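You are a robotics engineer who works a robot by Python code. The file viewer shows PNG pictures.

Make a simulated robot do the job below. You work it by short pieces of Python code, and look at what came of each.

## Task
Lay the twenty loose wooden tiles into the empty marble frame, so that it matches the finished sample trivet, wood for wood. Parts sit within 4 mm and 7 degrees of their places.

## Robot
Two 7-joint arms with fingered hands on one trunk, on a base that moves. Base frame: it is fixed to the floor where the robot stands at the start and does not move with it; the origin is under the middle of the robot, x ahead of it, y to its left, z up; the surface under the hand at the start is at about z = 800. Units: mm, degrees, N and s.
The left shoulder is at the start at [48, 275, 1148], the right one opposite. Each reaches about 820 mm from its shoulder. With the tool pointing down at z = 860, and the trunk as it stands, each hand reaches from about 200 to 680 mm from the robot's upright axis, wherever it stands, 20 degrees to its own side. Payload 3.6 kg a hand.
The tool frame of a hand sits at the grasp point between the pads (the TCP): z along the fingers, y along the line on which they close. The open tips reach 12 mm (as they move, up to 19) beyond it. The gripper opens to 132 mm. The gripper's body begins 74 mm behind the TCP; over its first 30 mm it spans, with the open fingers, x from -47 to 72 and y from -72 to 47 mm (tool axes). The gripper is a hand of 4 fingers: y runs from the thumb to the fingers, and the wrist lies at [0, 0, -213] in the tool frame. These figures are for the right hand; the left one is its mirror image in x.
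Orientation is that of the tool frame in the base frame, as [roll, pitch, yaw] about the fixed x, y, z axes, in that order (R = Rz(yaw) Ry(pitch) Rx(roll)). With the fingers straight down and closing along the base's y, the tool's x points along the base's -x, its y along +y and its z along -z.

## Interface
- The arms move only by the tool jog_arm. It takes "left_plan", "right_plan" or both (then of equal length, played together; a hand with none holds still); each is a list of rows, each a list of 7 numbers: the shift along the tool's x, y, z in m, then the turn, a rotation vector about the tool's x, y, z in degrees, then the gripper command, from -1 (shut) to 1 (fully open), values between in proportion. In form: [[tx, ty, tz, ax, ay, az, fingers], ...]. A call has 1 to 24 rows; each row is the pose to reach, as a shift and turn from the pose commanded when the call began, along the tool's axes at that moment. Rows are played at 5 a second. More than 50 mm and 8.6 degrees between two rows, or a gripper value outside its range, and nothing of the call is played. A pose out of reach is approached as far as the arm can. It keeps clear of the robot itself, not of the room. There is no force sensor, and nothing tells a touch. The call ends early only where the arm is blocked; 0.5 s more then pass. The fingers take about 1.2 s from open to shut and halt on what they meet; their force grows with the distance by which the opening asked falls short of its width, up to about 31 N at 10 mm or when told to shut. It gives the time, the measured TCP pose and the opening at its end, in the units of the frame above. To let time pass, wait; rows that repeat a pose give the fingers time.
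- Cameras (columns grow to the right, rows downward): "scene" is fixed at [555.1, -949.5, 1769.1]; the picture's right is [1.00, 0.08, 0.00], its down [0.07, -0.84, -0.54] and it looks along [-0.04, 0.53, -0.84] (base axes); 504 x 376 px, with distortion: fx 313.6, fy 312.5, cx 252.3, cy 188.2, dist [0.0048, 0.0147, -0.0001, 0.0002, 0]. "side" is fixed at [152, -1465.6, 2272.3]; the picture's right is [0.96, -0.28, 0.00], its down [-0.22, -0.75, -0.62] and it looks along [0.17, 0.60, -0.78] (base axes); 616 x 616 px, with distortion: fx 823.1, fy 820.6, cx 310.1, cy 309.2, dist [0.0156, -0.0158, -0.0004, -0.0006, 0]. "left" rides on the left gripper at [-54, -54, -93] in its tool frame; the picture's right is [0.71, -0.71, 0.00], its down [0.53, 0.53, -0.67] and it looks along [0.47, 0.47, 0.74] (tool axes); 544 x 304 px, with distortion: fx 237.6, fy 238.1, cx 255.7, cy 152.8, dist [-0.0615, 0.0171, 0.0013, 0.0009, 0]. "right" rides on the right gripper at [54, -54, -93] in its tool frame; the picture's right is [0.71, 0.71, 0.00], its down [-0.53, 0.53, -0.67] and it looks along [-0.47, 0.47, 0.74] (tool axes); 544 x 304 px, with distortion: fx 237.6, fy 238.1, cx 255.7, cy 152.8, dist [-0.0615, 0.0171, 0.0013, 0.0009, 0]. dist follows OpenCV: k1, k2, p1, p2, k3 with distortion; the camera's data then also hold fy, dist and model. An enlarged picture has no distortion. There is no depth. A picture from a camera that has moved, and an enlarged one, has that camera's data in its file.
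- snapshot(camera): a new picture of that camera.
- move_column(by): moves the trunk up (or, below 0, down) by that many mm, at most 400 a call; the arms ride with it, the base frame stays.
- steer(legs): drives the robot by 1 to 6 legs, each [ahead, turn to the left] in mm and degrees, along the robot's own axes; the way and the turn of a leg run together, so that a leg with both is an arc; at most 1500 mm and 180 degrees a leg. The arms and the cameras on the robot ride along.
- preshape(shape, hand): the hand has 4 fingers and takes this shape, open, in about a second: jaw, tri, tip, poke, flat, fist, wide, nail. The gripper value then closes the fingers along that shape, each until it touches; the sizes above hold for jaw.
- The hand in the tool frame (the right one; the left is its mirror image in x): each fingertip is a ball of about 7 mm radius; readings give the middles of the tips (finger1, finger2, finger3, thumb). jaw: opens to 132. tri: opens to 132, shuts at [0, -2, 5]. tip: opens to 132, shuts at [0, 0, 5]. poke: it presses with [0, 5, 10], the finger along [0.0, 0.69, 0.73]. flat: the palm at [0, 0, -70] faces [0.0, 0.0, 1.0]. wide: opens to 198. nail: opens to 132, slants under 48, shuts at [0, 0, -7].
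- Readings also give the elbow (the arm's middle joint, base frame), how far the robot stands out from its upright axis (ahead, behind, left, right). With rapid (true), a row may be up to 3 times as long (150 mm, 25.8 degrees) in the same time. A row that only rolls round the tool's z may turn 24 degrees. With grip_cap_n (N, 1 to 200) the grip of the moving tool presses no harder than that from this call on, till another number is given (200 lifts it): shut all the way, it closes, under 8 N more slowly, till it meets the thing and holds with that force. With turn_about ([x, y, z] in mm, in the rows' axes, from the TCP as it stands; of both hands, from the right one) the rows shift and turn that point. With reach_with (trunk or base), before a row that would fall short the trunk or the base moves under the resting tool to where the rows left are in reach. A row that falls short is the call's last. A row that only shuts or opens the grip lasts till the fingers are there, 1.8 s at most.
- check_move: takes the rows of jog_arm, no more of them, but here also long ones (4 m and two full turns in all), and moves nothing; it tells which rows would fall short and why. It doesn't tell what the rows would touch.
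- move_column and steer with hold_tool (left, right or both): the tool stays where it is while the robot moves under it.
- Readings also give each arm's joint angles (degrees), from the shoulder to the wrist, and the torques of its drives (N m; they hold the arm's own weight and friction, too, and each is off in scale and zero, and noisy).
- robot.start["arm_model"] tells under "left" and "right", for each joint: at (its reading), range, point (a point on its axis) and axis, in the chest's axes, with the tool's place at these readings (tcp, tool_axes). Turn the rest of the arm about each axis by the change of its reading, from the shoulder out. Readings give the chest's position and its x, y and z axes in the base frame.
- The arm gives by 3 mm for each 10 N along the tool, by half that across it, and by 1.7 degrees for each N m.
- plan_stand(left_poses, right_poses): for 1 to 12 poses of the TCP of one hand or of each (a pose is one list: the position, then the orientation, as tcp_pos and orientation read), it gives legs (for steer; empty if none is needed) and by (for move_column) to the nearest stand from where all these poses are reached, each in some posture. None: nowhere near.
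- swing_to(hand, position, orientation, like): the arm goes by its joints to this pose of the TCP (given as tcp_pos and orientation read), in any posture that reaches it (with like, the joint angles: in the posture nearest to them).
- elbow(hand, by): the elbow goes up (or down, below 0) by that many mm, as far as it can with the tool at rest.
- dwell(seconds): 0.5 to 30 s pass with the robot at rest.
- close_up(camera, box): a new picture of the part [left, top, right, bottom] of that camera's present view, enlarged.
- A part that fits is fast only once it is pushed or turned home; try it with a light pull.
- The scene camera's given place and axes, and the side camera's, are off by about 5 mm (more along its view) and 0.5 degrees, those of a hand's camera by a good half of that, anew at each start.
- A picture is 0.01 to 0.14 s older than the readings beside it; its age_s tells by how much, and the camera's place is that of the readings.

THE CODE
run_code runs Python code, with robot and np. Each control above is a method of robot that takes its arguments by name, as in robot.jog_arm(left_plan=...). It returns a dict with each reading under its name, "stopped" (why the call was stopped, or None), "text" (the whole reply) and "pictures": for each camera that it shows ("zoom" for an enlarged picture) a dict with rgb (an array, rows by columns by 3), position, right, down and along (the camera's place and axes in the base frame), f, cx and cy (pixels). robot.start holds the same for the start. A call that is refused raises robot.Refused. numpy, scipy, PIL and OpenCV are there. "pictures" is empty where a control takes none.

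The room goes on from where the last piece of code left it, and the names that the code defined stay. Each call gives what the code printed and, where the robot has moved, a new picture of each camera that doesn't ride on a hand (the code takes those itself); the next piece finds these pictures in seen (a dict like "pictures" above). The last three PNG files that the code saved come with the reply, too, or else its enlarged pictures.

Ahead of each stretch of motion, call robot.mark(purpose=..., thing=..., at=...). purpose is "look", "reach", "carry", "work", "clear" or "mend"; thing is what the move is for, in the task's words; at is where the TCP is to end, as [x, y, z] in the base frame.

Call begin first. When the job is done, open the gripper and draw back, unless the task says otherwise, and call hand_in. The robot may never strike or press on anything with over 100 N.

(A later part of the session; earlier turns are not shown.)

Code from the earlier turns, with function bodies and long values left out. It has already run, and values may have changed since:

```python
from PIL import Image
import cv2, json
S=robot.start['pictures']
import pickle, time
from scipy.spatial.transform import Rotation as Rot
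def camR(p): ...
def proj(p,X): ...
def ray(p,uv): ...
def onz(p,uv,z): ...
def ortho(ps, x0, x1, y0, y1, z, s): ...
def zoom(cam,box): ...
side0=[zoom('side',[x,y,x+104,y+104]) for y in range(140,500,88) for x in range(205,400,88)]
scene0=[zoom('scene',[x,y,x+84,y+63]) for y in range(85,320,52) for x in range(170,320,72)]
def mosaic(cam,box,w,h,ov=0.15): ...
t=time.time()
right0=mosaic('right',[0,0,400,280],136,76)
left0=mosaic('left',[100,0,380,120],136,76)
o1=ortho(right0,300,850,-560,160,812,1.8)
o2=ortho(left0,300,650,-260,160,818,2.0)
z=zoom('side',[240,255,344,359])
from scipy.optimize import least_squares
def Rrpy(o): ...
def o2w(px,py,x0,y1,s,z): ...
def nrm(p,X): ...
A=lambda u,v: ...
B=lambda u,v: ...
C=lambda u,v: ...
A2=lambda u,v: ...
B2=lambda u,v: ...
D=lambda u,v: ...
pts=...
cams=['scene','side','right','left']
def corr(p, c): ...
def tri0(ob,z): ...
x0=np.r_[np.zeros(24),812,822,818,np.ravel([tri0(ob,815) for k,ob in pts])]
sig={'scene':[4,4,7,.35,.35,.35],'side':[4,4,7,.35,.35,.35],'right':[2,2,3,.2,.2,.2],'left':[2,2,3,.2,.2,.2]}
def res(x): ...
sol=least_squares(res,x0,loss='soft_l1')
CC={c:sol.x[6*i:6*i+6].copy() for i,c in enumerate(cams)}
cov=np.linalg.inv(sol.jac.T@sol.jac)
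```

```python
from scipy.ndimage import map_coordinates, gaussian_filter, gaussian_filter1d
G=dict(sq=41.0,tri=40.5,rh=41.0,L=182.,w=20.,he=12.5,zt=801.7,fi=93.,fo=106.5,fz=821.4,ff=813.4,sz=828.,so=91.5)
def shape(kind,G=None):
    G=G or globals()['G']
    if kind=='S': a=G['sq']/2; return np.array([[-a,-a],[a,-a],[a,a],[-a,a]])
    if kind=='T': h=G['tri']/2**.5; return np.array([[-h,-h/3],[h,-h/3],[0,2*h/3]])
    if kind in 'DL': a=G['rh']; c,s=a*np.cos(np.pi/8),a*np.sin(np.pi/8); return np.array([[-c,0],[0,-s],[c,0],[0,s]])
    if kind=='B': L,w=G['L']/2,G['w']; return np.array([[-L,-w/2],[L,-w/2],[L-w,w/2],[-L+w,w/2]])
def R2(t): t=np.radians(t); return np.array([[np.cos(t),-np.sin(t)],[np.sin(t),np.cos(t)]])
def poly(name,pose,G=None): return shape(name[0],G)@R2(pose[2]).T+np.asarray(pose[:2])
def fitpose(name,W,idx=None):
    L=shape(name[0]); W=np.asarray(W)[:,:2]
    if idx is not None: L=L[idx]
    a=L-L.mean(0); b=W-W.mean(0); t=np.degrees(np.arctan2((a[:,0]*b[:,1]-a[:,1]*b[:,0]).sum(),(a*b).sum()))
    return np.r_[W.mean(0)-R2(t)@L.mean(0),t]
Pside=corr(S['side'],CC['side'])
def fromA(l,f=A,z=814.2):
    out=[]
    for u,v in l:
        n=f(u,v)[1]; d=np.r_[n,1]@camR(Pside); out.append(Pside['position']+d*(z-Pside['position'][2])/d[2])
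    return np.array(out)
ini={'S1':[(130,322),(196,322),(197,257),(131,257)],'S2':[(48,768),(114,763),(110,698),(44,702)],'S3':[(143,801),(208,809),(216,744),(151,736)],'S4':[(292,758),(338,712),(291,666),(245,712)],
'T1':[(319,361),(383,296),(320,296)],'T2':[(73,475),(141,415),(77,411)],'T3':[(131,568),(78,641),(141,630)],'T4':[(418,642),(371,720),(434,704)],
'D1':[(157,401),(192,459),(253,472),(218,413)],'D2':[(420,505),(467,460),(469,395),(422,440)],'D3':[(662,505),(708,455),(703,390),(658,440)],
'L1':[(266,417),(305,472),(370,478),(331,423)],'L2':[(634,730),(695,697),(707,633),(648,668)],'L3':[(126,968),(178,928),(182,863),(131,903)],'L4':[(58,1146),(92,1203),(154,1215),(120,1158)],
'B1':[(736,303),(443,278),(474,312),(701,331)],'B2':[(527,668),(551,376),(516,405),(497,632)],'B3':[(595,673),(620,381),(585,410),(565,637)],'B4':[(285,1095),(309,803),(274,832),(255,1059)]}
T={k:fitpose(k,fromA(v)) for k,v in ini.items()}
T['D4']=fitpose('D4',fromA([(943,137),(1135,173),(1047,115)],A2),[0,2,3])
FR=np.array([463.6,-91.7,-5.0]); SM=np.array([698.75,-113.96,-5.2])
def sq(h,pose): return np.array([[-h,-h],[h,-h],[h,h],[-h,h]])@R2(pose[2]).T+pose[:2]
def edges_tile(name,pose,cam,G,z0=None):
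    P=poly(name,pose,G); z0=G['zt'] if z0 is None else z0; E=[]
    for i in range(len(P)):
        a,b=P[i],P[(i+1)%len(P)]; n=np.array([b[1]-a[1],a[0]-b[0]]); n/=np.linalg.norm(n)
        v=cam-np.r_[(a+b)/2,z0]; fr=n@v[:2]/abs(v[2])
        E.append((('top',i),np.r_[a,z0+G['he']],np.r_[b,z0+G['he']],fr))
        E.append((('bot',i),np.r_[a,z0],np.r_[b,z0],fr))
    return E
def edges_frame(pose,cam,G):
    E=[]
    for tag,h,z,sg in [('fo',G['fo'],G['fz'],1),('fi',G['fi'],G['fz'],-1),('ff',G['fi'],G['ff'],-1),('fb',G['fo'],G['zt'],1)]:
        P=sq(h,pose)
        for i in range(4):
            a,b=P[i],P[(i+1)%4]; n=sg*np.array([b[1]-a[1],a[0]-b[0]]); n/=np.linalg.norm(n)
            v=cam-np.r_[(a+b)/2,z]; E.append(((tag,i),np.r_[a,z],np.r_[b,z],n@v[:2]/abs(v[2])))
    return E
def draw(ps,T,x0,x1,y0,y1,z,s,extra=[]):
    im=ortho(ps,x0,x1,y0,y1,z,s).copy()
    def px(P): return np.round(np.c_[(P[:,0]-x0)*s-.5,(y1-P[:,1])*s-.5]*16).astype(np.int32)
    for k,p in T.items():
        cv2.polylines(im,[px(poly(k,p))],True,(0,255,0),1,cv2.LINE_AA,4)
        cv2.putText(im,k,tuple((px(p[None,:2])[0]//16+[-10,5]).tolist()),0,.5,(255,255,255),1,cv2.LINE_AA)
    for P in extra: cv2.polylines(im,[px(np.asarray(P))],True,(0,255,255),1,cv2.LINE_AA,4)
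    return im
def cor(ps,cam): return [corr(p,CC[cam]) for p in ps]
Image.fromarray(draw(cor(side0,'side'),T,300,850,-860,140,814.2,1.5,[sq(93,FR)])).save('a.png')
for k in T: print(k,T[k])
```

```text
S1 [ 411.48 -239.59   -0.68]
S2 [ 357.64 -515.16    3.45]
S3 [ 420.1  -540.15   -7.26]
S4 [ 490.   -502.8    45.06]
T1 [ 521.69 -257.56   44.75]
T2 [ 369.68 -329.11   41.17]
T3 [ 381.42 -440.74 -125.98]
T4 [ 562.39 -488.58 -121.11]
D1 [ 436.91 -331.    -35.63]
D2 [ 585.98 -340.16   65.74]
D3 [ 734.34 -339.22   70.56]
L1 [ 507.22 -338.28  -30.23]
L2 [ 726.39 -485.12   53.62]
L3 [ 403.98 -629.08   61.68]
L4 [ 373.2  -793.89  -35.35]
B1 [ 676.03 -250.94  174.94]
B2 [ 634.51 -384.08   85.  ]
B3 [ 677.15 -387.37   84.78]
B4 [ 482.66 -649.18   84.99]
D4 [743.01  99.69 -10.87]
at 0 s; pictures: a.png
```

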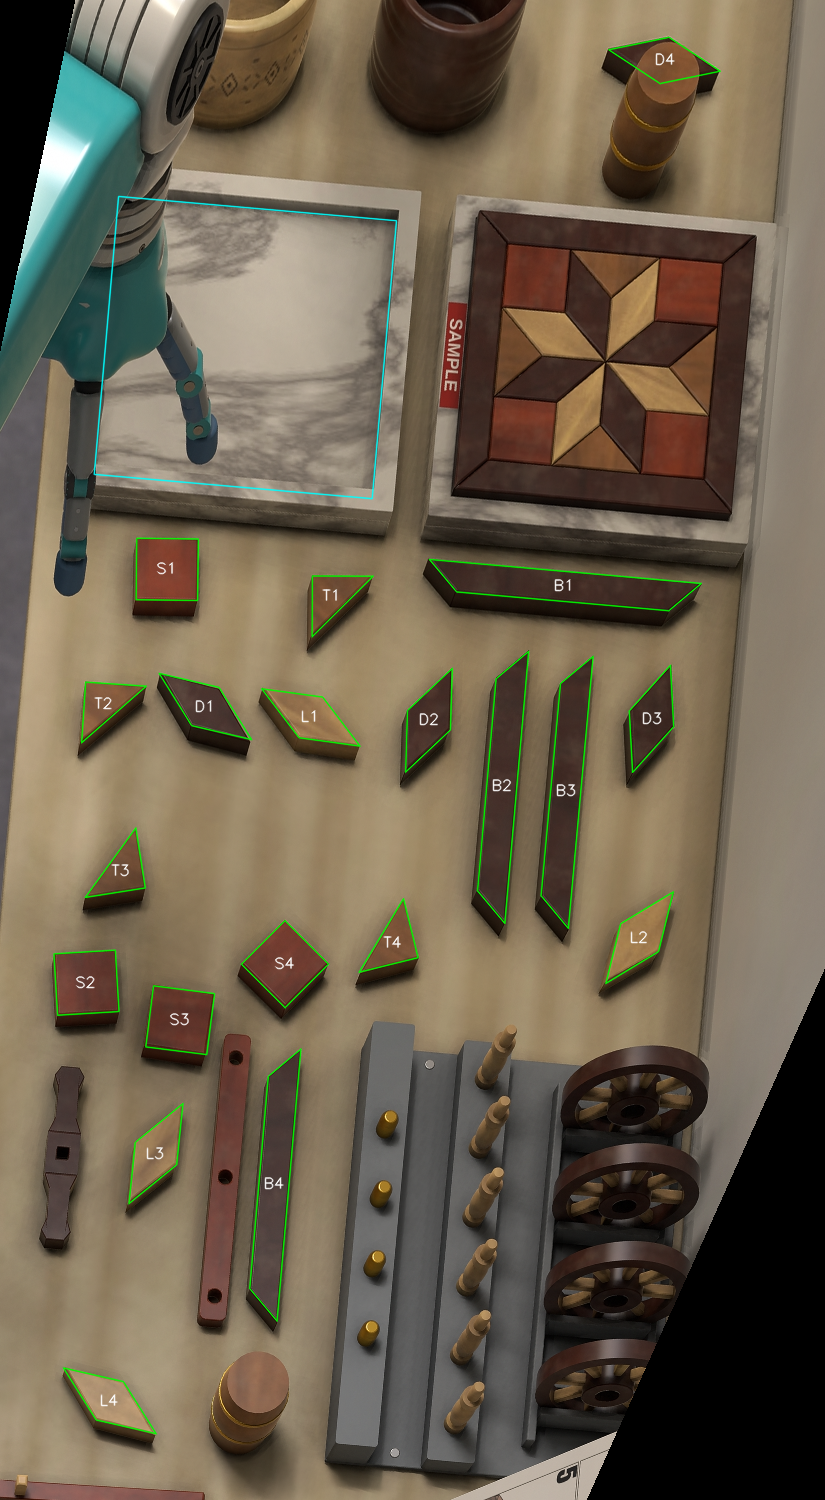

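```python
def prep(p):
    if '_f' not in p: p['_f']=gaussian_filter(p['rgb'].astype(np.float32),(0.8,0.8,0))
    return p['_f']
def isrobot(c):
    r,g,b=c[...,0],c[...,1],c[...,2]
    return (b>r+3)|(g>r+8)
def measure(ps,a,b,rad,step=3.,margin=3.,minq=3.,pol=0,occ=None):
    """edge a-b (3D). rad: search radius in mm. returns list of (t, normalised point, strength)"""
    L=np.linalg.norm(b-a)
    if L<2*margin+1: return []
    ts=np.linspace(margin,L-margin,max(2,int((L-2*margin)/step)+1))/L
    X=a+(b-a)*ts[:,None]; out=[]
    UV=np.array([proj(p,X) for p in ps]); 
    M=np.array([np.minimum(np.minimum(uv[:,0],p['rgb'].shape[1]-1-uv[:,0]),np.minimum(uv[:,1],p['rgb'].shape[0]-1-uv[:,1])) for p,uv in zip(ps,UV)])
    for j,t in enumerate(ts):
        if occ is not None and occ(X[j]): continue
        i=np.argmax(M[:,j]); p=ps[i]; uv=UV[i,j]
        dep=(X[j]-p['position'])@p['along']
        if dep<20: continue
        s=p['f']/dep; r=max(rad*s,2.5)
        if M[i,j]<r+4: continue
        d=proj(p,X[j]+(b-a)/L)-uv; ln=np.linalg.norm(d); d/=ln; n=np.array([-d[1],d[0]])
        k=np.arange(-r-2,r+2.01,.5); w=np.linspace(-1,1,5)*min(step/2*ln,8)
        Q=uv+k[:,None,None]*n+w[None,:,None]*d
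        im=prep(p); c=np.stack([map_coordinates(im[...,ch],[Q[...,1],Q[...,0]],order=1,mode='nearest') for ch in range(3)],-1).mean(1)
        if isrobot(c).mean()>0.25 and pol==0: continue
        g=np.gradient(gaussian_filter1d(c,1.0,axis=0),.5,axis=0); m=np.linalg.norm(g,axis=1)
        mm=m*np.exp(-.5*(k/(r*1.0))**2); mm[:3]=0; mm[-3:]=0
        q=np.argmax(mm)
        while 0<q<len(m)-1 and max(m[q-1],m[q+1])>m[q]: q+= 1 if m[q+1]>m[q-1] else -1
        if q<2 or q>len(m)-3 or m[q]<minq: continue
        off=.5*(m[q-1]-m[q+1])/(m[q-1]-2*m[q]+m[q+1]-1e-9)
        u=uv+(k[q]+.5*off)*n
        v=camR(p)@ray(p,u)[0]; out.append((t,v[:2]/v[2],m[q]))
    return out
def edge_res(p,a,b,N):
    # distance (mm, across the ray) of measured normalised points N from the line a-b
    R=camR(p); qa=R@(a-p['position']); qb=R@(b-p['position']); n=np.cross(qa,qb); n/=np.linalg.norm(n)
    V=np.c_[N,np.ones(len(N))]; V/=np.linalg.norm(V,axis=1,keepdims=True)
    return V@n*np.linalg.norm((qa+qb)/2)
views={'side0':dict(cam='side',ps=side0),'scene0':dict(cam='scene',ps=scene0),'right0':dict(cam='right',ps=right0),'left0':dict(cam='left',ps=left0)}
views['side0']['objs']=[k for k in T]+['FR']; views['scene0']['objs']=[k for k in T]+['FR']
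views['right0']['objs']=['S1','T1','T2','D1','L1','D2','T3','FR']; views['left0']['objs']=['FR']
def getE(o,pose,cam,G): return edges_frame(pose,cam,G) if o=='FR' else edges_tile(o,pose,cam,G)
def collect(views,poses,rad):
    obs=[]
    for vn,v in views.items():
        for p in v['ps']: prep(p)
        ps=[corr(p,CC[v['cam']]+v.get('d',0)) for p in v['ps']]; cam=ps[0]['position']
        for o in v['objs']:
            for ei,(tag,a,b,fr) in enumerate(getE(o,poses[o],cam,G)):
                w=1
                if tag[0]=='top':
                    if abs(fr)<0.0: continue
                    if fr>-0.02:
                        if fr*G['he']<2*rad+1: continue
                        w=.4
                elif tag[0] in('bot','fb','ff'):
                    if fr*(8 if tag[0]=='ff' else 12)<2*rad+0.5: continue
                    w=.4
                elif tag[0] in('fo','fi') and fr>0 and fr*8<2*rad: continue
                if o=='D4' and (tag[0]!='top' or fr>0): continue
                m=measure(ps,a,b,rad,step=3 if o!='FR' and o[0]!='B' else 6,pol=int(o=='FR' and v['cam']=='left'))
                if len(m)>=3: obs.append((vn,o,ei,tag,np.array([x[1] for x in m]),w))
    return obs
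gk=['sq','tri','rh','L','w','he','zt','fi','fo','fz','ff']
def solve(views,poses,obs,gk=gk,verbose=True):
    names=list(poses); hv=[vn for vn,v in views.items() if v['cam'] in('right','left')]
    x0=np.r_[np.ravel([CC[c] for c in cams]),[G[k] for k in gk],np.ravel([poses[n] for n in names]),np.ravel([views[vn].get('d',np.zeros(6)) for vn in hv])]
    o1=24+len(gk); o2=o1+3*len(names)
    grp={}
    for ob in obs: grp.setdefault((ob[0],ob[1]),[]).append(ob)
    def unpack(x):
        g=dict(G); g.update(zip(gk,x[24:o1])); po={n:x[o1+3*i:o1+3*i+3] for i,n in enumerate(names)}
        dd={vn:x[o2+6*i:o2+6*i+6] for i,vn in enumerate(hv)}
        return g,po,dd
    def f(x):
        g,po,dd=unpack(x); r=[]
        P={vn:corr(v['ps'][0],x[6*cams.index(v['cam']):][:6]+dd.get(vn,0)) for vn,v in views.items()}
        for (vn,o),l in grp.items():
            E=getE(o,po[o],P[vn]['position'],g)
            for ob in l: r.append(edge_res(P[vn],E[ob[2]][1],E[ob[2]][2],ob[4])*ob[5]/0.3)
        for i,c in enumerate(cams): r.append(x[6*i:6*i+6]/sig[c])
        for vn in hv: r.append(dd[vn]/[.3,.3,.3,.05,.05,.05])
        r.append((x[24:o2]-x0[24:o2])/30)
        return np.concatenate(r)
    from scipy.sparse import lil_matrix
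    n=len(f(x0)); J=lil_matrix((n,len(x0)),dtype=int); i=0
    for (vn,o),l in grp.items():
        m=sum(len(ob[4]) for ob in l); c=6*cams.index(views[vn]['cam'])
        J[i:i+m,c:c+6]=1; J[i:i+m,24:o1]=1; k=o1+3*names.index(o); J[i:i+m,k:k+3]=1
        if vn in hv: k=o2+6*hv.index(vn); J[i:i+m,k:k+6]=1
        i+=m
    nd=i
    for k in list(range(24))+list(range(o2,len(x0)))+list(range(24,o2)): J[i,k]=1; i+=1
    from scipy.optimize._numdiff import approx_derivative, group_columns
    Js=J.tocsr(); gr=group_columns(Js); x=x0.copy()
    for it in range(6):
        r=f(x); Jm=approx_derivative(f,x,method='2-point',abs_step=1e-4,f0=r,sparsity=(Js,gr)).toarray()
        w=np.ones(n); w[:nd]=1/np.sqrt(1+(r[:nd]/1.0)**2)
        x=x-np.linalg.lstsq(Jm*w[:,None],r*w,rcond=None)[0]
    g,po,dd=unpack(x); G.update(g); poses.update({k:v.copy() for k,v in po.items()})
    for i,c in enumerate(cams): CC[c]=x[6*i:6*i+6].copy()
    for vn in hv: views[vn]['d']=dd[vn].copy()
    r=f(x); H=(Jm*w[:,None]).T@(Jm*w[:,None]); sd=np.sqrt(np.diag(np.linalg.inv(H)))
    if verbose:
        print('n',nd,'mad mm',np.median(abs(r[:nd]))*.3); print({k:round(float(G[k]),2) for k in gk}); print(np.array([CC[c] for c in cams])); print('sd cams',sd[:24].reshape(4,6),'sd FR',sd[o1+3*names.index('FR'):][:3],'zt',sd[24+gk.index('zt')] if 'zt' in gk else '')
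poses=dict(T); poses['FR']=FR.copy()
t=time.time()
for rad in (1.8,1.0):
    obs=collect(views,poses,rad); solve(views,poses,obs); print(time.time()-t)
for k in poses: print(k,poses[k])
```

```text
n 3015 mad mm 0.08315578840241966
{'sq': 40.1, 'tri': 40.01, 'rh': 39.46, 'L': 180.17, 'w': 18.96, 'he': 13.93, 'zt': 803.29, 'fi': 92.2, 'fo': 105.92, 'fz': 824.2, 'ff': 816.4}
[[-0.77 -4.49  3.32 -0.21 -0.21 -0.81]
 [ 2.39 -3.67  9.48 -0.15  0.21  0.12]
 [-0.5   0.72  1.53 -0.06 -0.17  0.4 ]
 [ 2.78 -0.68 -0.31 -0.11  0.16  0.08]]
sd cams [[1.76 1.59 3.27 0.03 0.06 0.09]
 [2.32 1.77 5.39 0.03 0.07 0.09]
 [1.46 1.61 2.1  0.06 0.09 0.09]
 [1.7  1.61 2.85 0.16 0.18 0.13]] sd FR [1.62 1.94 0.11] zt 2.6692624328836647
7.61867880821228
n 3505 mad mm 0.0796900797674209
{'sq': 39.87, 'tri': 39.79, 'rh': 39.41, 'L': 180.12, 'w': 19.06, 'he': 14.17, 'zt': 801.6, 'fi': 92.26, 'fo': 105.92, 'fz': 823.28, 'ff': 815.42}
[[ 0.21 -4.14  4.26 -0.2  -0.25 -0.81]
 [ 2.96 -3.87  9.39 -0.16  0.18  0.12]
 [ 0.22 -0.4   2.92 -0.13 -0.19  0.42]
 [ 2.79 -0.08 -3.11 -0.15  0.15  0.07]]
sd cams [[1.75 1.56 3.15 0.03 0.06 0.09]
 [2.31 1.72 5.35 0.03 0.07 0.08]
 [1.43 1.5  1.87 0.06 0.09 0.09]
 [1.69 1.54 2.16 0.15 0.17 0.13]] sd FR [1.61 1.88 0.11] zt 2.3719396556065293
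14.451026916503906
S1 [ 410.39 -240.38   -1.15]
S2 [ 357.74 -513.76    3.32]
S3 [ 419.32 -538.39   -8.72]
S4 [ 488.63 -500.73   45.35]
T1 [ 519.48 -257.96   44.05]
T2 [ 368.33 -329.06   39.55]
T3 [ 380.68 -440.08 -126.03]
T4 [ 561.07 -487.52 -120.29]
D1 [ 435.68 -331.52  -37.04]
D2 [ 583.72 -339.35   65.33]
D3 [ 732.3  -337.9    70.26]
L1 [ 505.65 -338.1   -31.61]
L2 [ 724.4  -483.09   52.99]
L3 [ 403.33 -626.55   61.8 ]
L4 [ 372.74 -791.7   -36.92]
B1 [ 672.89 -251.27  174.8 ]
B2 [ 632.49 -382.8    84.88]
B3 [ 675.02 -386.47   84.79]
B4 [ 481.93 -646.5    84.6 ]
D4 [739.11  96.85 -11.4 ]
FR [461.54 -94.21  -5.11]
at 0 s; pictures: none, as the robot has not moved
```

```python
def overlay(p,objs,scale=3,crop=None,z0=None):
    im=cv2.resize(p['rgb'],None,fx=scale,fy=scale,interpolation=cv2.INTER_CUBIC)
    for o,pose in objs.items():
        E=edges_frame(pose,p['position'],G) if o=='FR' else edges_tile(o,pose,p['position'],G,z0)
        for tag,a,b,fr in E:
            if tag[0] in('bot','fb','ff') and fr<0: continue
            L=np.linalg.norm(b-a); X=a+(b-a)*np.linspace(0,1,int(L/4)+2)[:,None]
            if ((X-p['position'])@p['along']).min()<10: continue
            for u in (proj(p,X)+.5)*scale-.5:
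                if abs(u).max()<1e4: cv2.circle(im,tuple(np.round(u*16).astype(int).tolist()),20,(0,255,0),-1,cv2.LINE_AA,4)
    if crop: im=im[crop[1]*scale:crop[3]*scale,crop[0]*scale:crop[2]*scale]
    return im
def zoom_at(cam,X,mag=6,base=None):
    p=base or robot.snapshot(camera=cam)['pictures'][cam]
    h,w=p['rgb'].shape[:2]; u=proj(corr(p,CC[cam]),X); bw,bh=w/mag,h/mag
    x=np.clip(u[0]-bw/2,0,w-bw); y=np.clip(u[1]-bh/2,0,h-bh)
    return zoom(cam,[x,y,x+bw,y+bh])
z=zoom_at('right',[410,-240,812]); z2=zoom_at('right',[435,-331,812])
Image.fromarray(np.vstack([overlay(corr(q,CC['right']),poses,3,[100,0,450,307]) for q in (z,z2)])).save('a.png')
z=zoom_at('side',[699,-114,828],8)
Image.fromarray(cv2.resize(z['rgb'],None,fx=2.4,fy=2.4,interpolation=cv2.INTER_CUBIC)).save('b.png')
z=zoom_at('right',[560,-200,815],6)
Image.fromarray(overlay(corr(z,CC['right']),poses,3)).save('c.png')
```

```text
at 0 s; pictures: a.png, b.png, c.png
```

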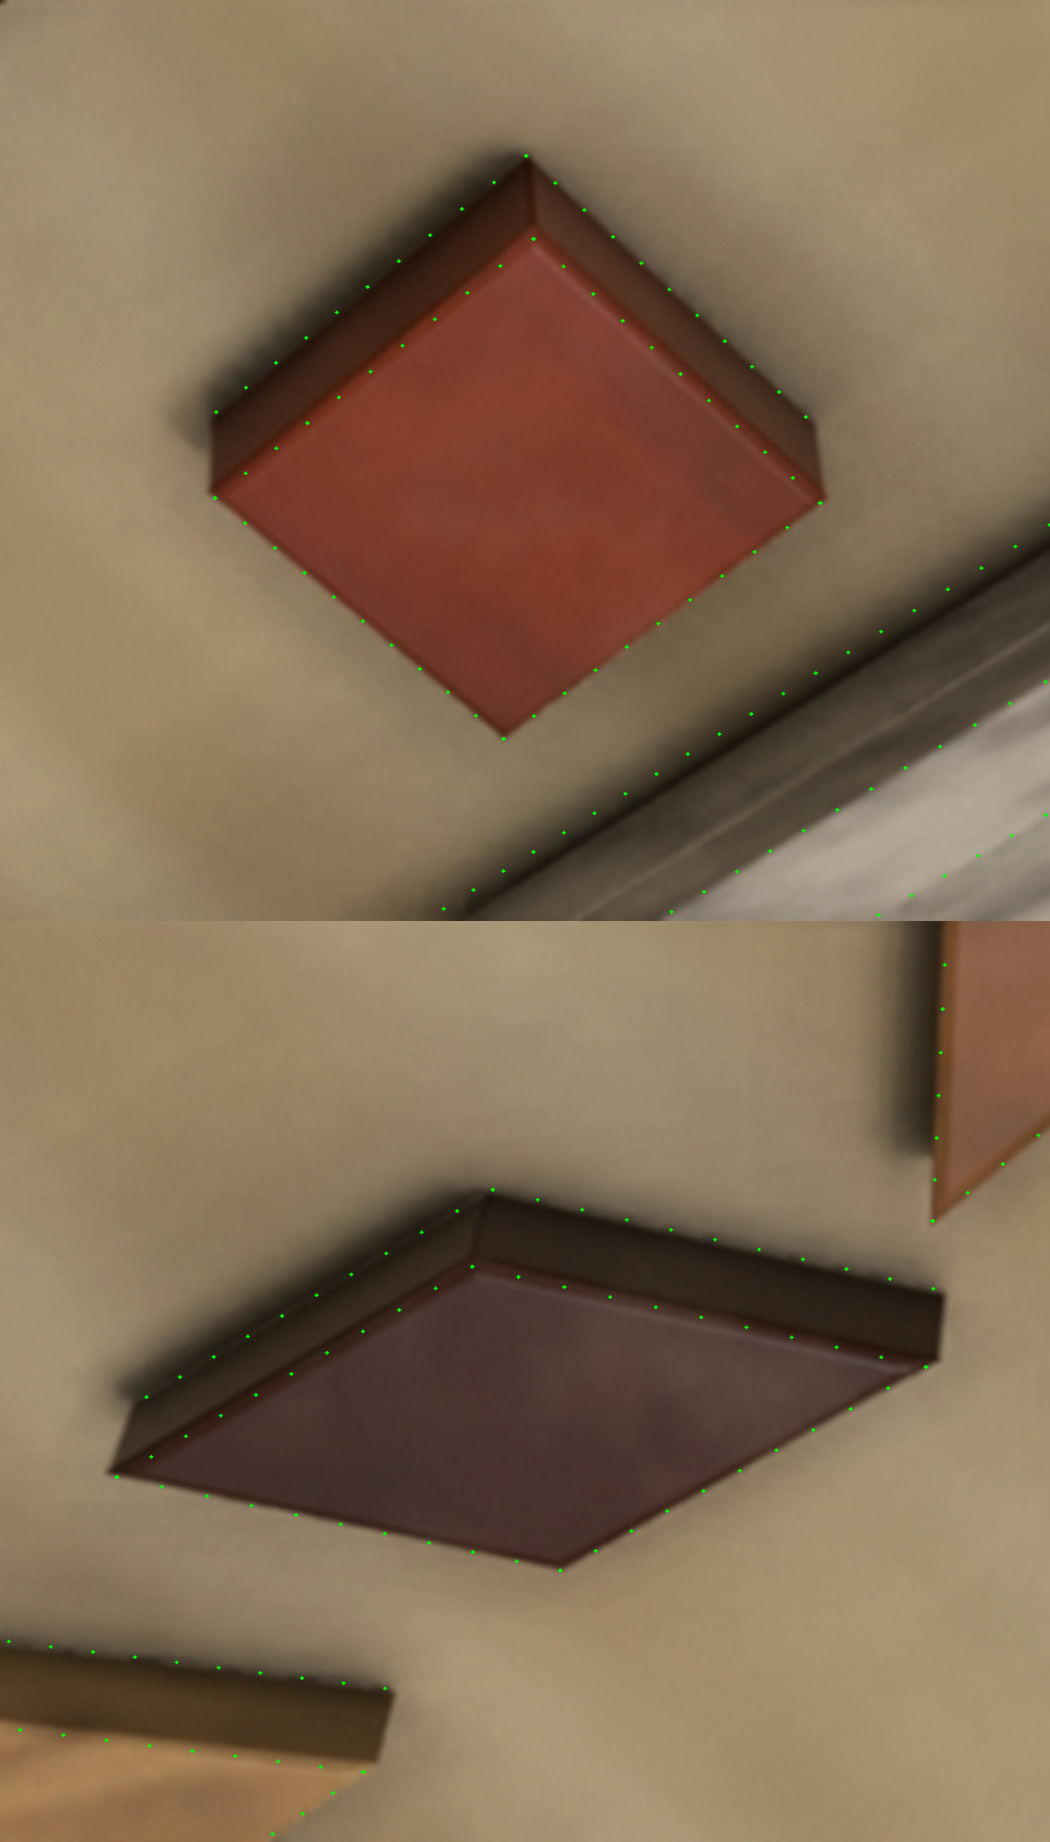

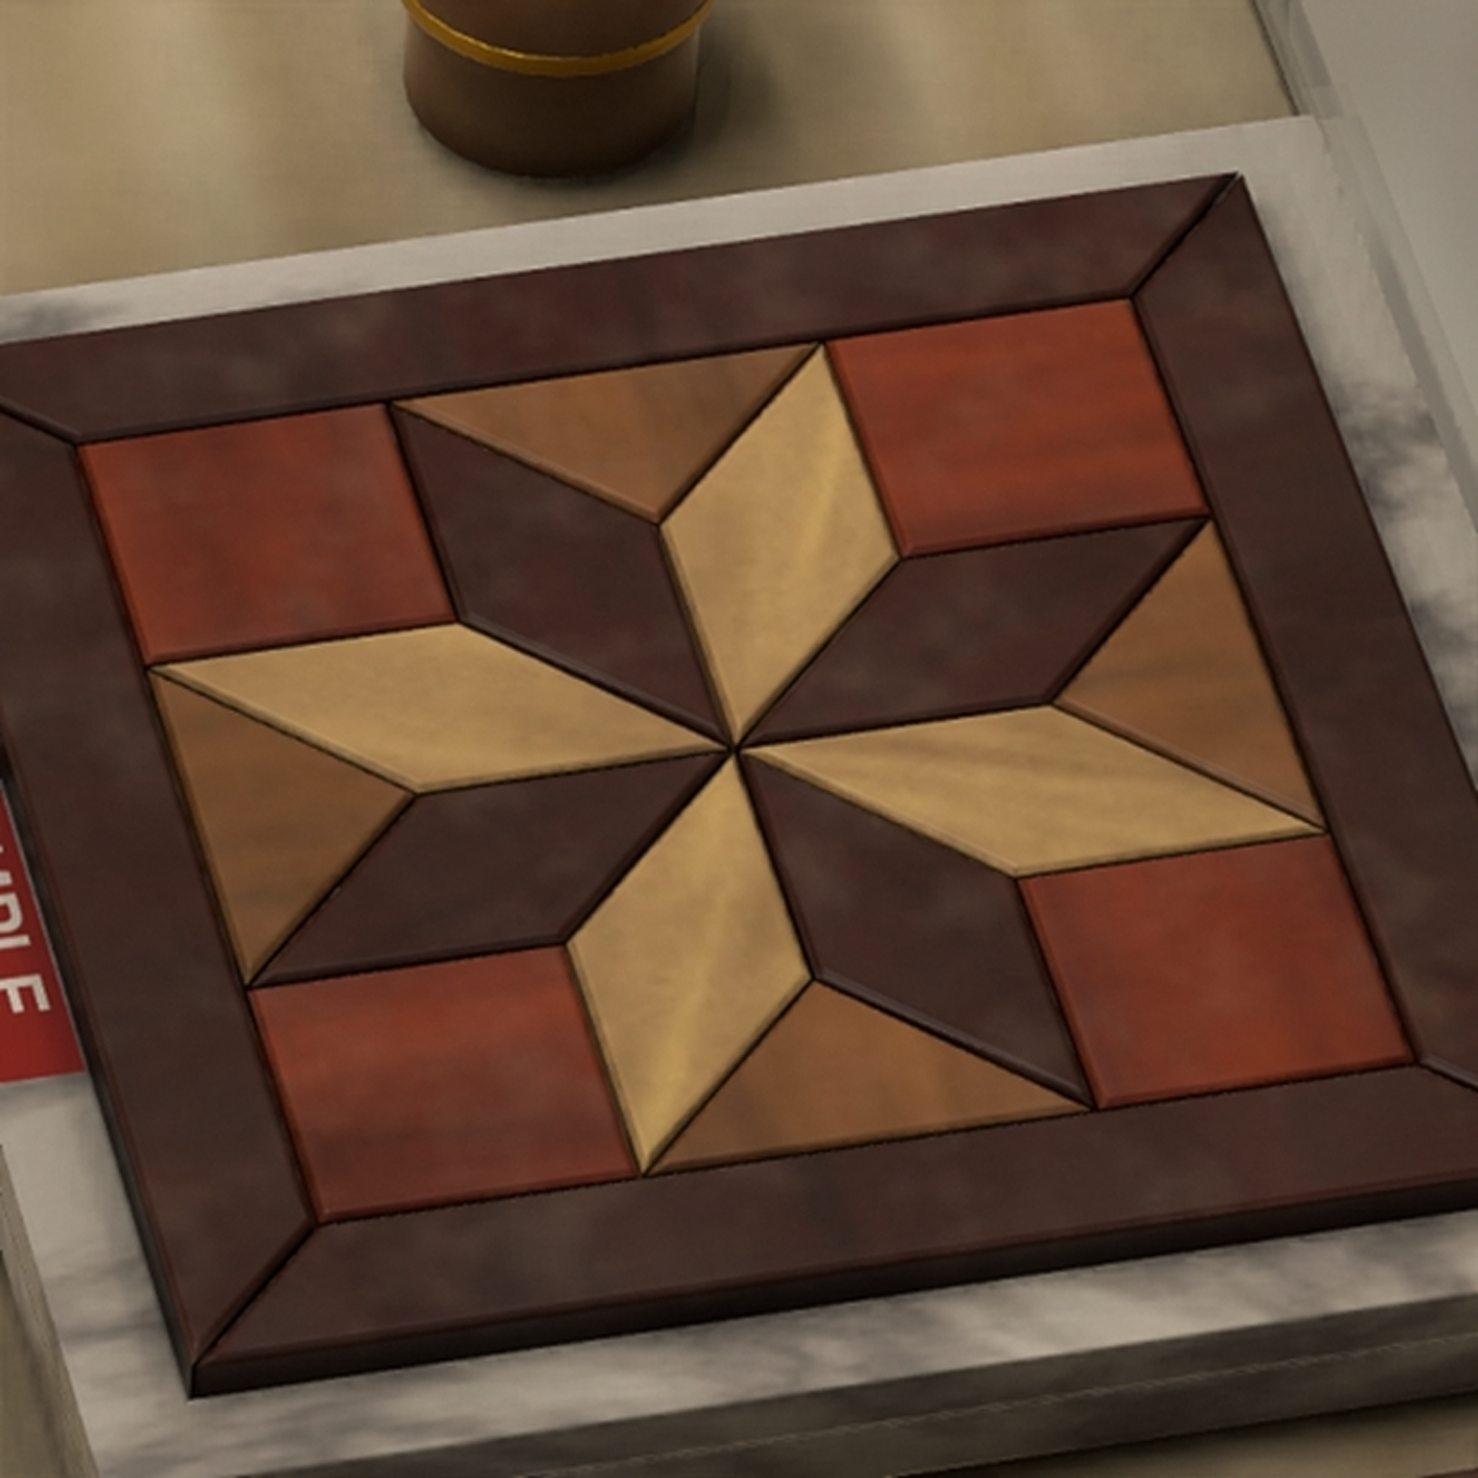

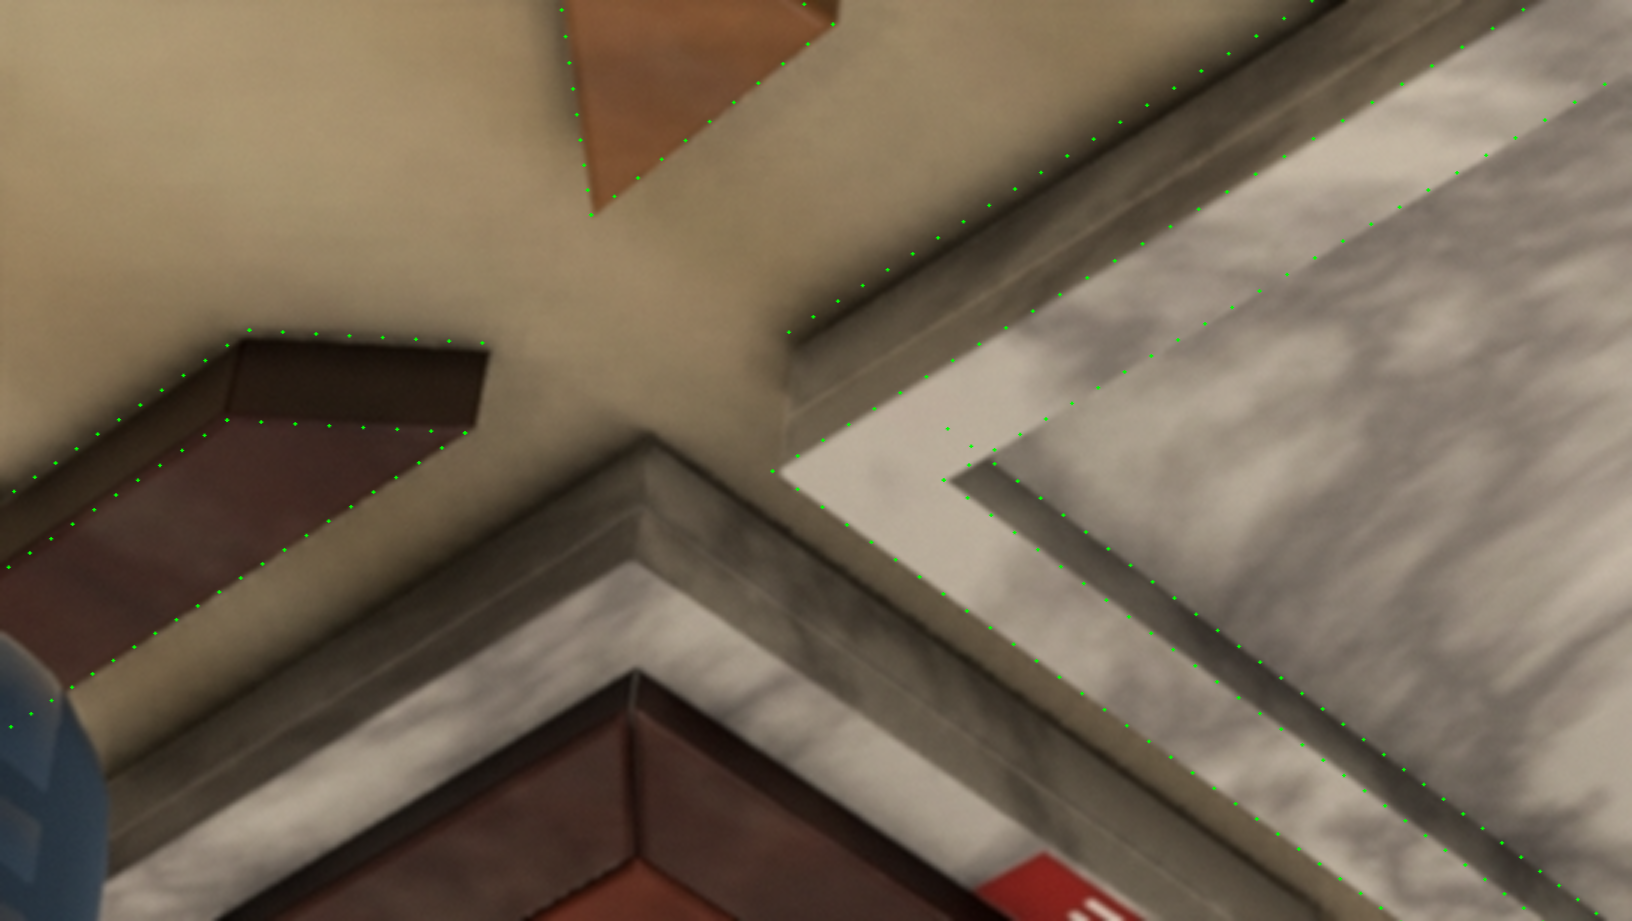

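```python
def P6(x,y,z,yaw): return [float(x),float(y),float(z),180.,0.,float(yaw)]
for nm,l in [('frame',[P6(461,-94,850,180),P6(550,-10,850,180),P6(380,-10,850,180)]),('L2',[P6(724,-483,825,-90)]),('D3',[P6(732,-338,825,-90)]),('L4',[P6(373,-792,825,180)]),
   ('all',[P6(461,-94,850,180),P6(550,-10,850,180),P6(380,-10,850,180),P6(724,-483,825,-90),P6(732,-338,825,-90),P6(373,-792,825,180)])]:
    try: r=robot.plan_stand(right_poses=l); print(nm,r['text'])
    except Exception as e: print(nm,e)
print(robot.plan_stand(left_poses=[P6(739,97,825,-90)])['text'])
za=zoom('right',[140,170,230,240]); zb=zoom('right',[290,170,380,240]); 
zc=zoom('side',[215,220,285,300]); zd=zoom('side',[195,100,280,160])
Image.fromarray(np.vstack([cv2.resize(q['rgb'],(1088,614)) for q in (za,zb)])).save('a.png')
Image.fromarray(np.hstack([q['rgb'] for q in (zc,zd)])).save('b.png')
ze=zoom('side',[20,260,320,560]); zf=zoom('scene',[100,120,260,260])
Image.fromarray(np.hstack([ze['rgb'],cv2.resize(zf['rgb'],(826,616))])).save('c.png')
```

```text
frame legs: [[0.0, 45.0], [106.1, 0.0], [0.0, -45.0]]
by: 0.0
L2 legs: [[0.0, -45.0], [212.1, 0.0], [0.0, 60.0]]
by: 0.0
D3 legs: [[0.0, -45.0], [212.1, 0.0], [0.0, 60.0]]
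by: 0.0
L4 legs: [[0.0, -63.4], [167.7, 0.0], [0.0, 63.4]]
by: 0.0
all legs: [[0.0, -45.0], [212.1, 0.0], [0.0, 75.0]]
by: 0.0
legs: [[0.0, -45.0], [318.2, 0.0], [0.0, 45.0]]
by: 0.0
at 0 s; pictures: scene, side, a.png, b.png, c.png
```

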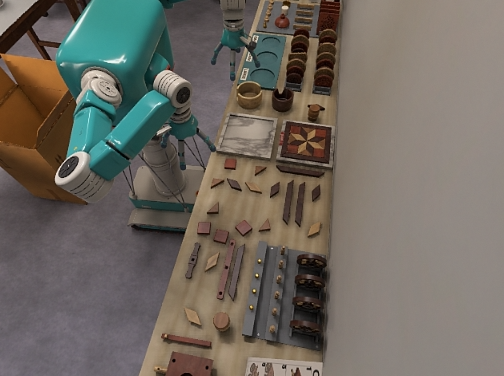

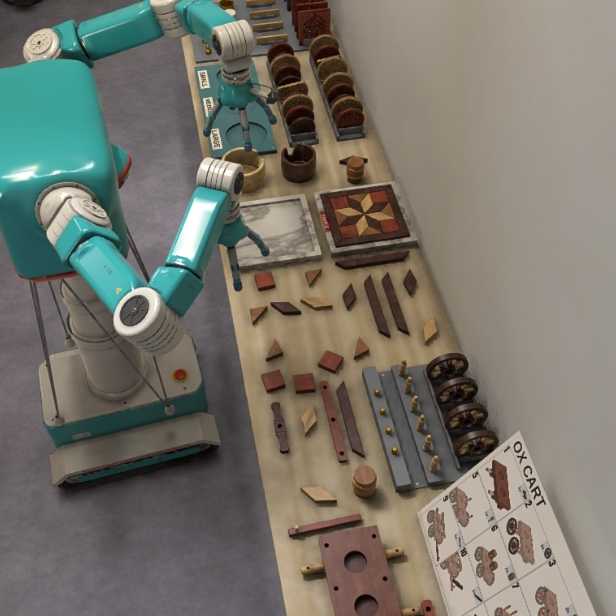

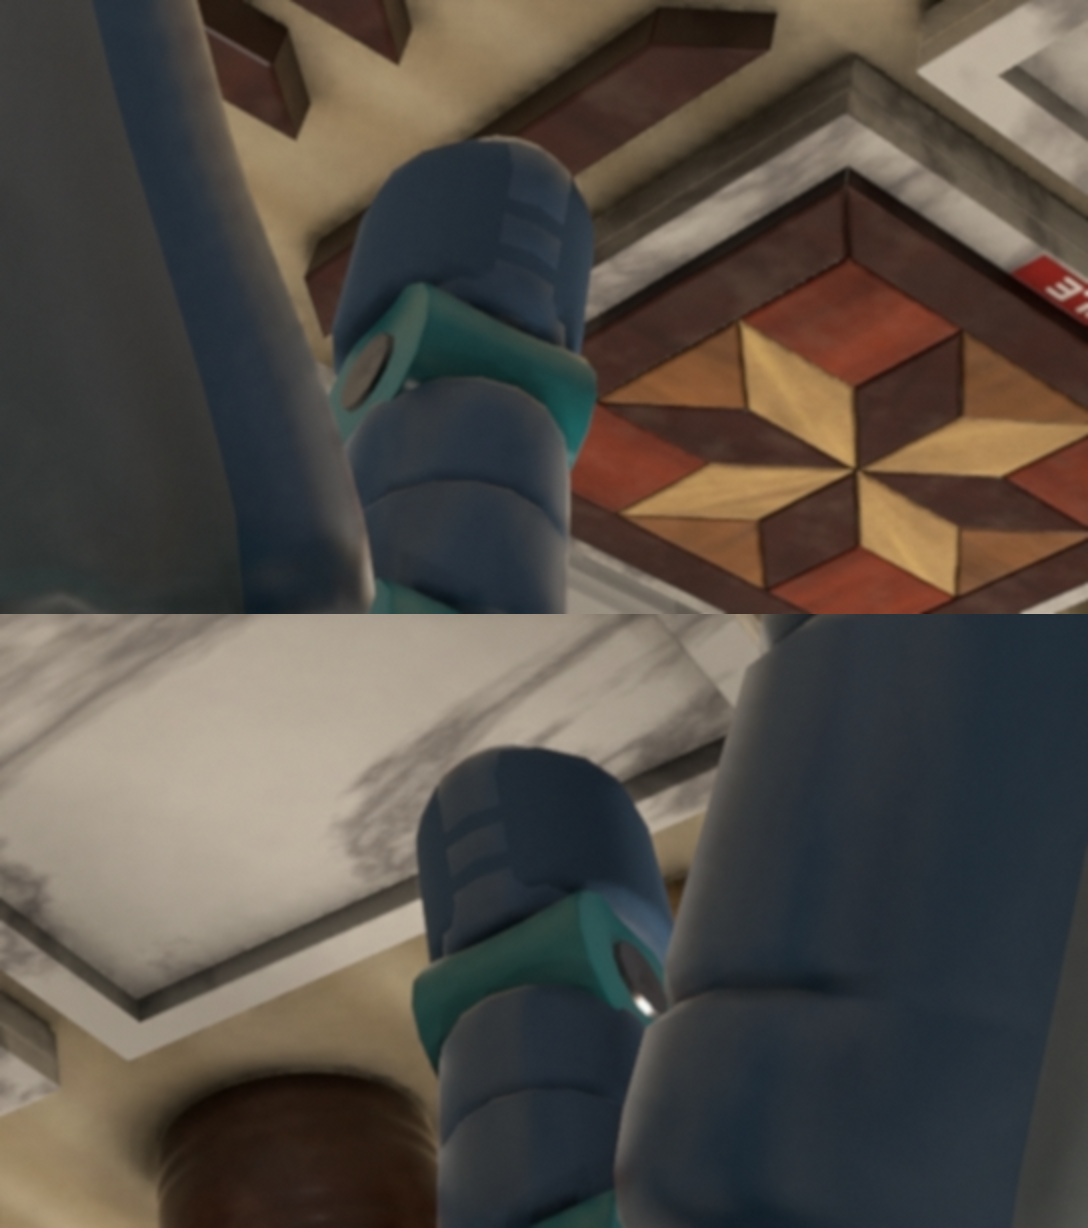

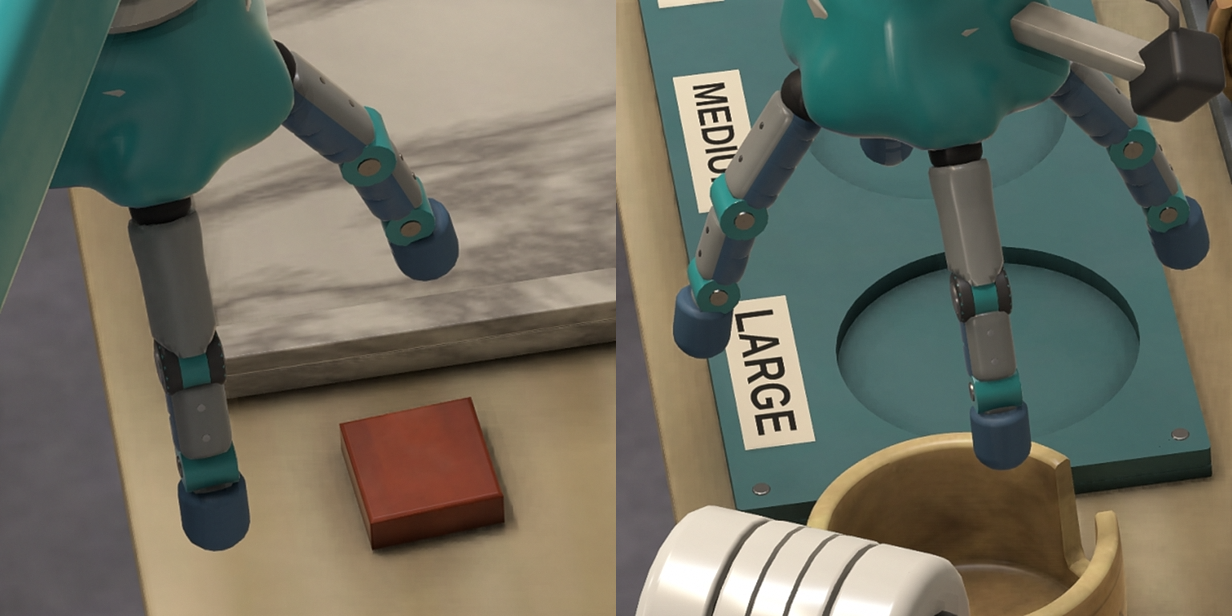

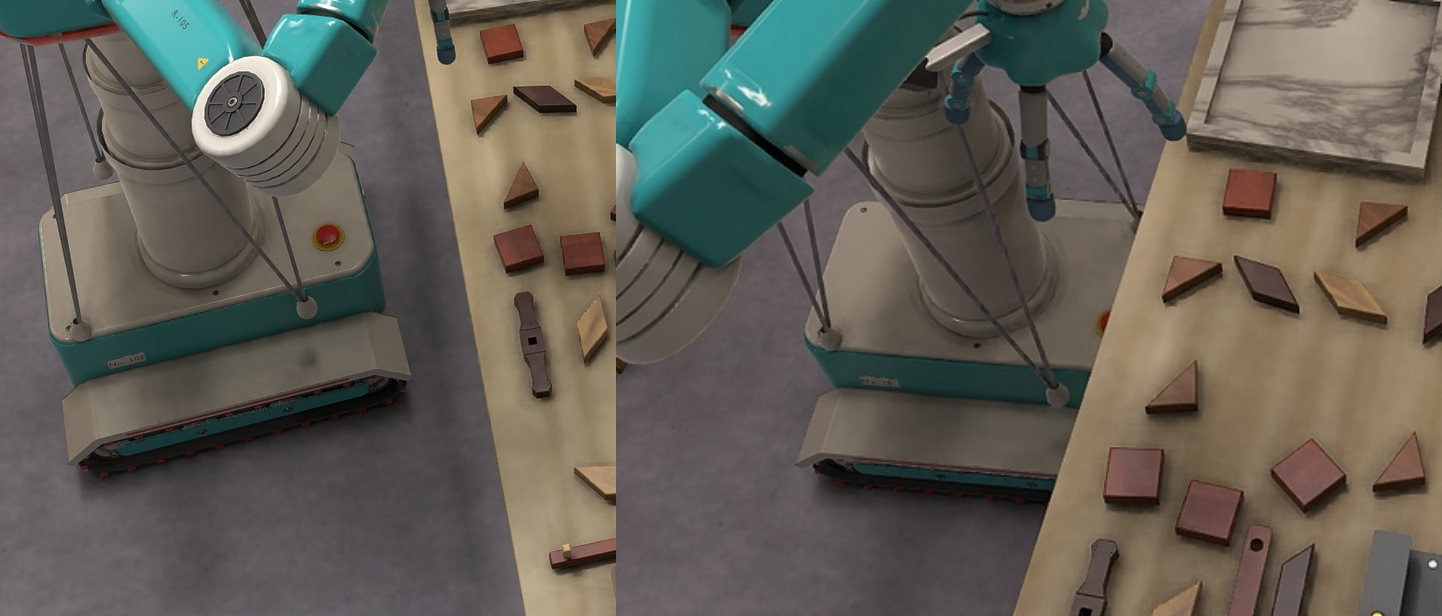

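```python
za=zoom('right',[240,0,440,130]); zb=zoom('left',[130,0,400,190]); zc=zoom('right',[400,180,544,304])
Image.fromarray(np.vstack([cv2.resize(q['rgb'],(1088,614)) for q in (za,zb)])).save('a.png')
ze=zoom('side',[0,0,260,260]); zf=zoom('scene',[100,240,260,376])
Image.fromarray(np.hstack([ze['rgb'],cv2.resize(zf['rgb'],(826,616))])).save('c.png')
Pr=corr(S['right'],CC['right']); Ps=corr(S['side'],CC['side'])
for uv in [(298,64),(306,60),(315,85),(322,100)]: print(uv,onz(Pr,uv,0),onz(Pr,uv,200))
for uv in [(218,445),(213,413),(51,487),(196,332)]: print(uv,onz(Ps,uv,0),onz(Ps,uv,130),onz(Ps,uv,300))
```

```text
(298, 64) [[434.61  44.73   0.  ]] [[404.42 -36.36 200.  ]]
(306, 60) [[394.62  56.78   0.  ]] [[371.42 -26.43 200.  ]]
(315, 85) [[442.41 194.49   0.  ]] [[410.85  87.21 200.  ]]
(322, 100) [[468.1  293.43   0.  ]] [[432.06 168.85 200.  ]]
(218, 445) [[ 243.03 -171.48    0.  ]] [[ 238.11 -245.24  130.  ]] [[ 231.69 -341.69  300.  ]]
(213, 413) [[252.82 -53.83   0.  ]] [[ 247.35 -134.33  130.  ]] [[ 240.19 -239.61  300.  ]]
(51, 487) [[-266.55 -168.53    0.  ]] [[-242.25 -242.46  130.  ]] [[-210.46 -339.13  300.  ]]
(196, 332) [[266.06 280.07   0.  ]] [[259.82 180.43 130.  ]] [[251.67  50.12 300.  ]]
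at 0 s; pictures: a.png, c.png
```

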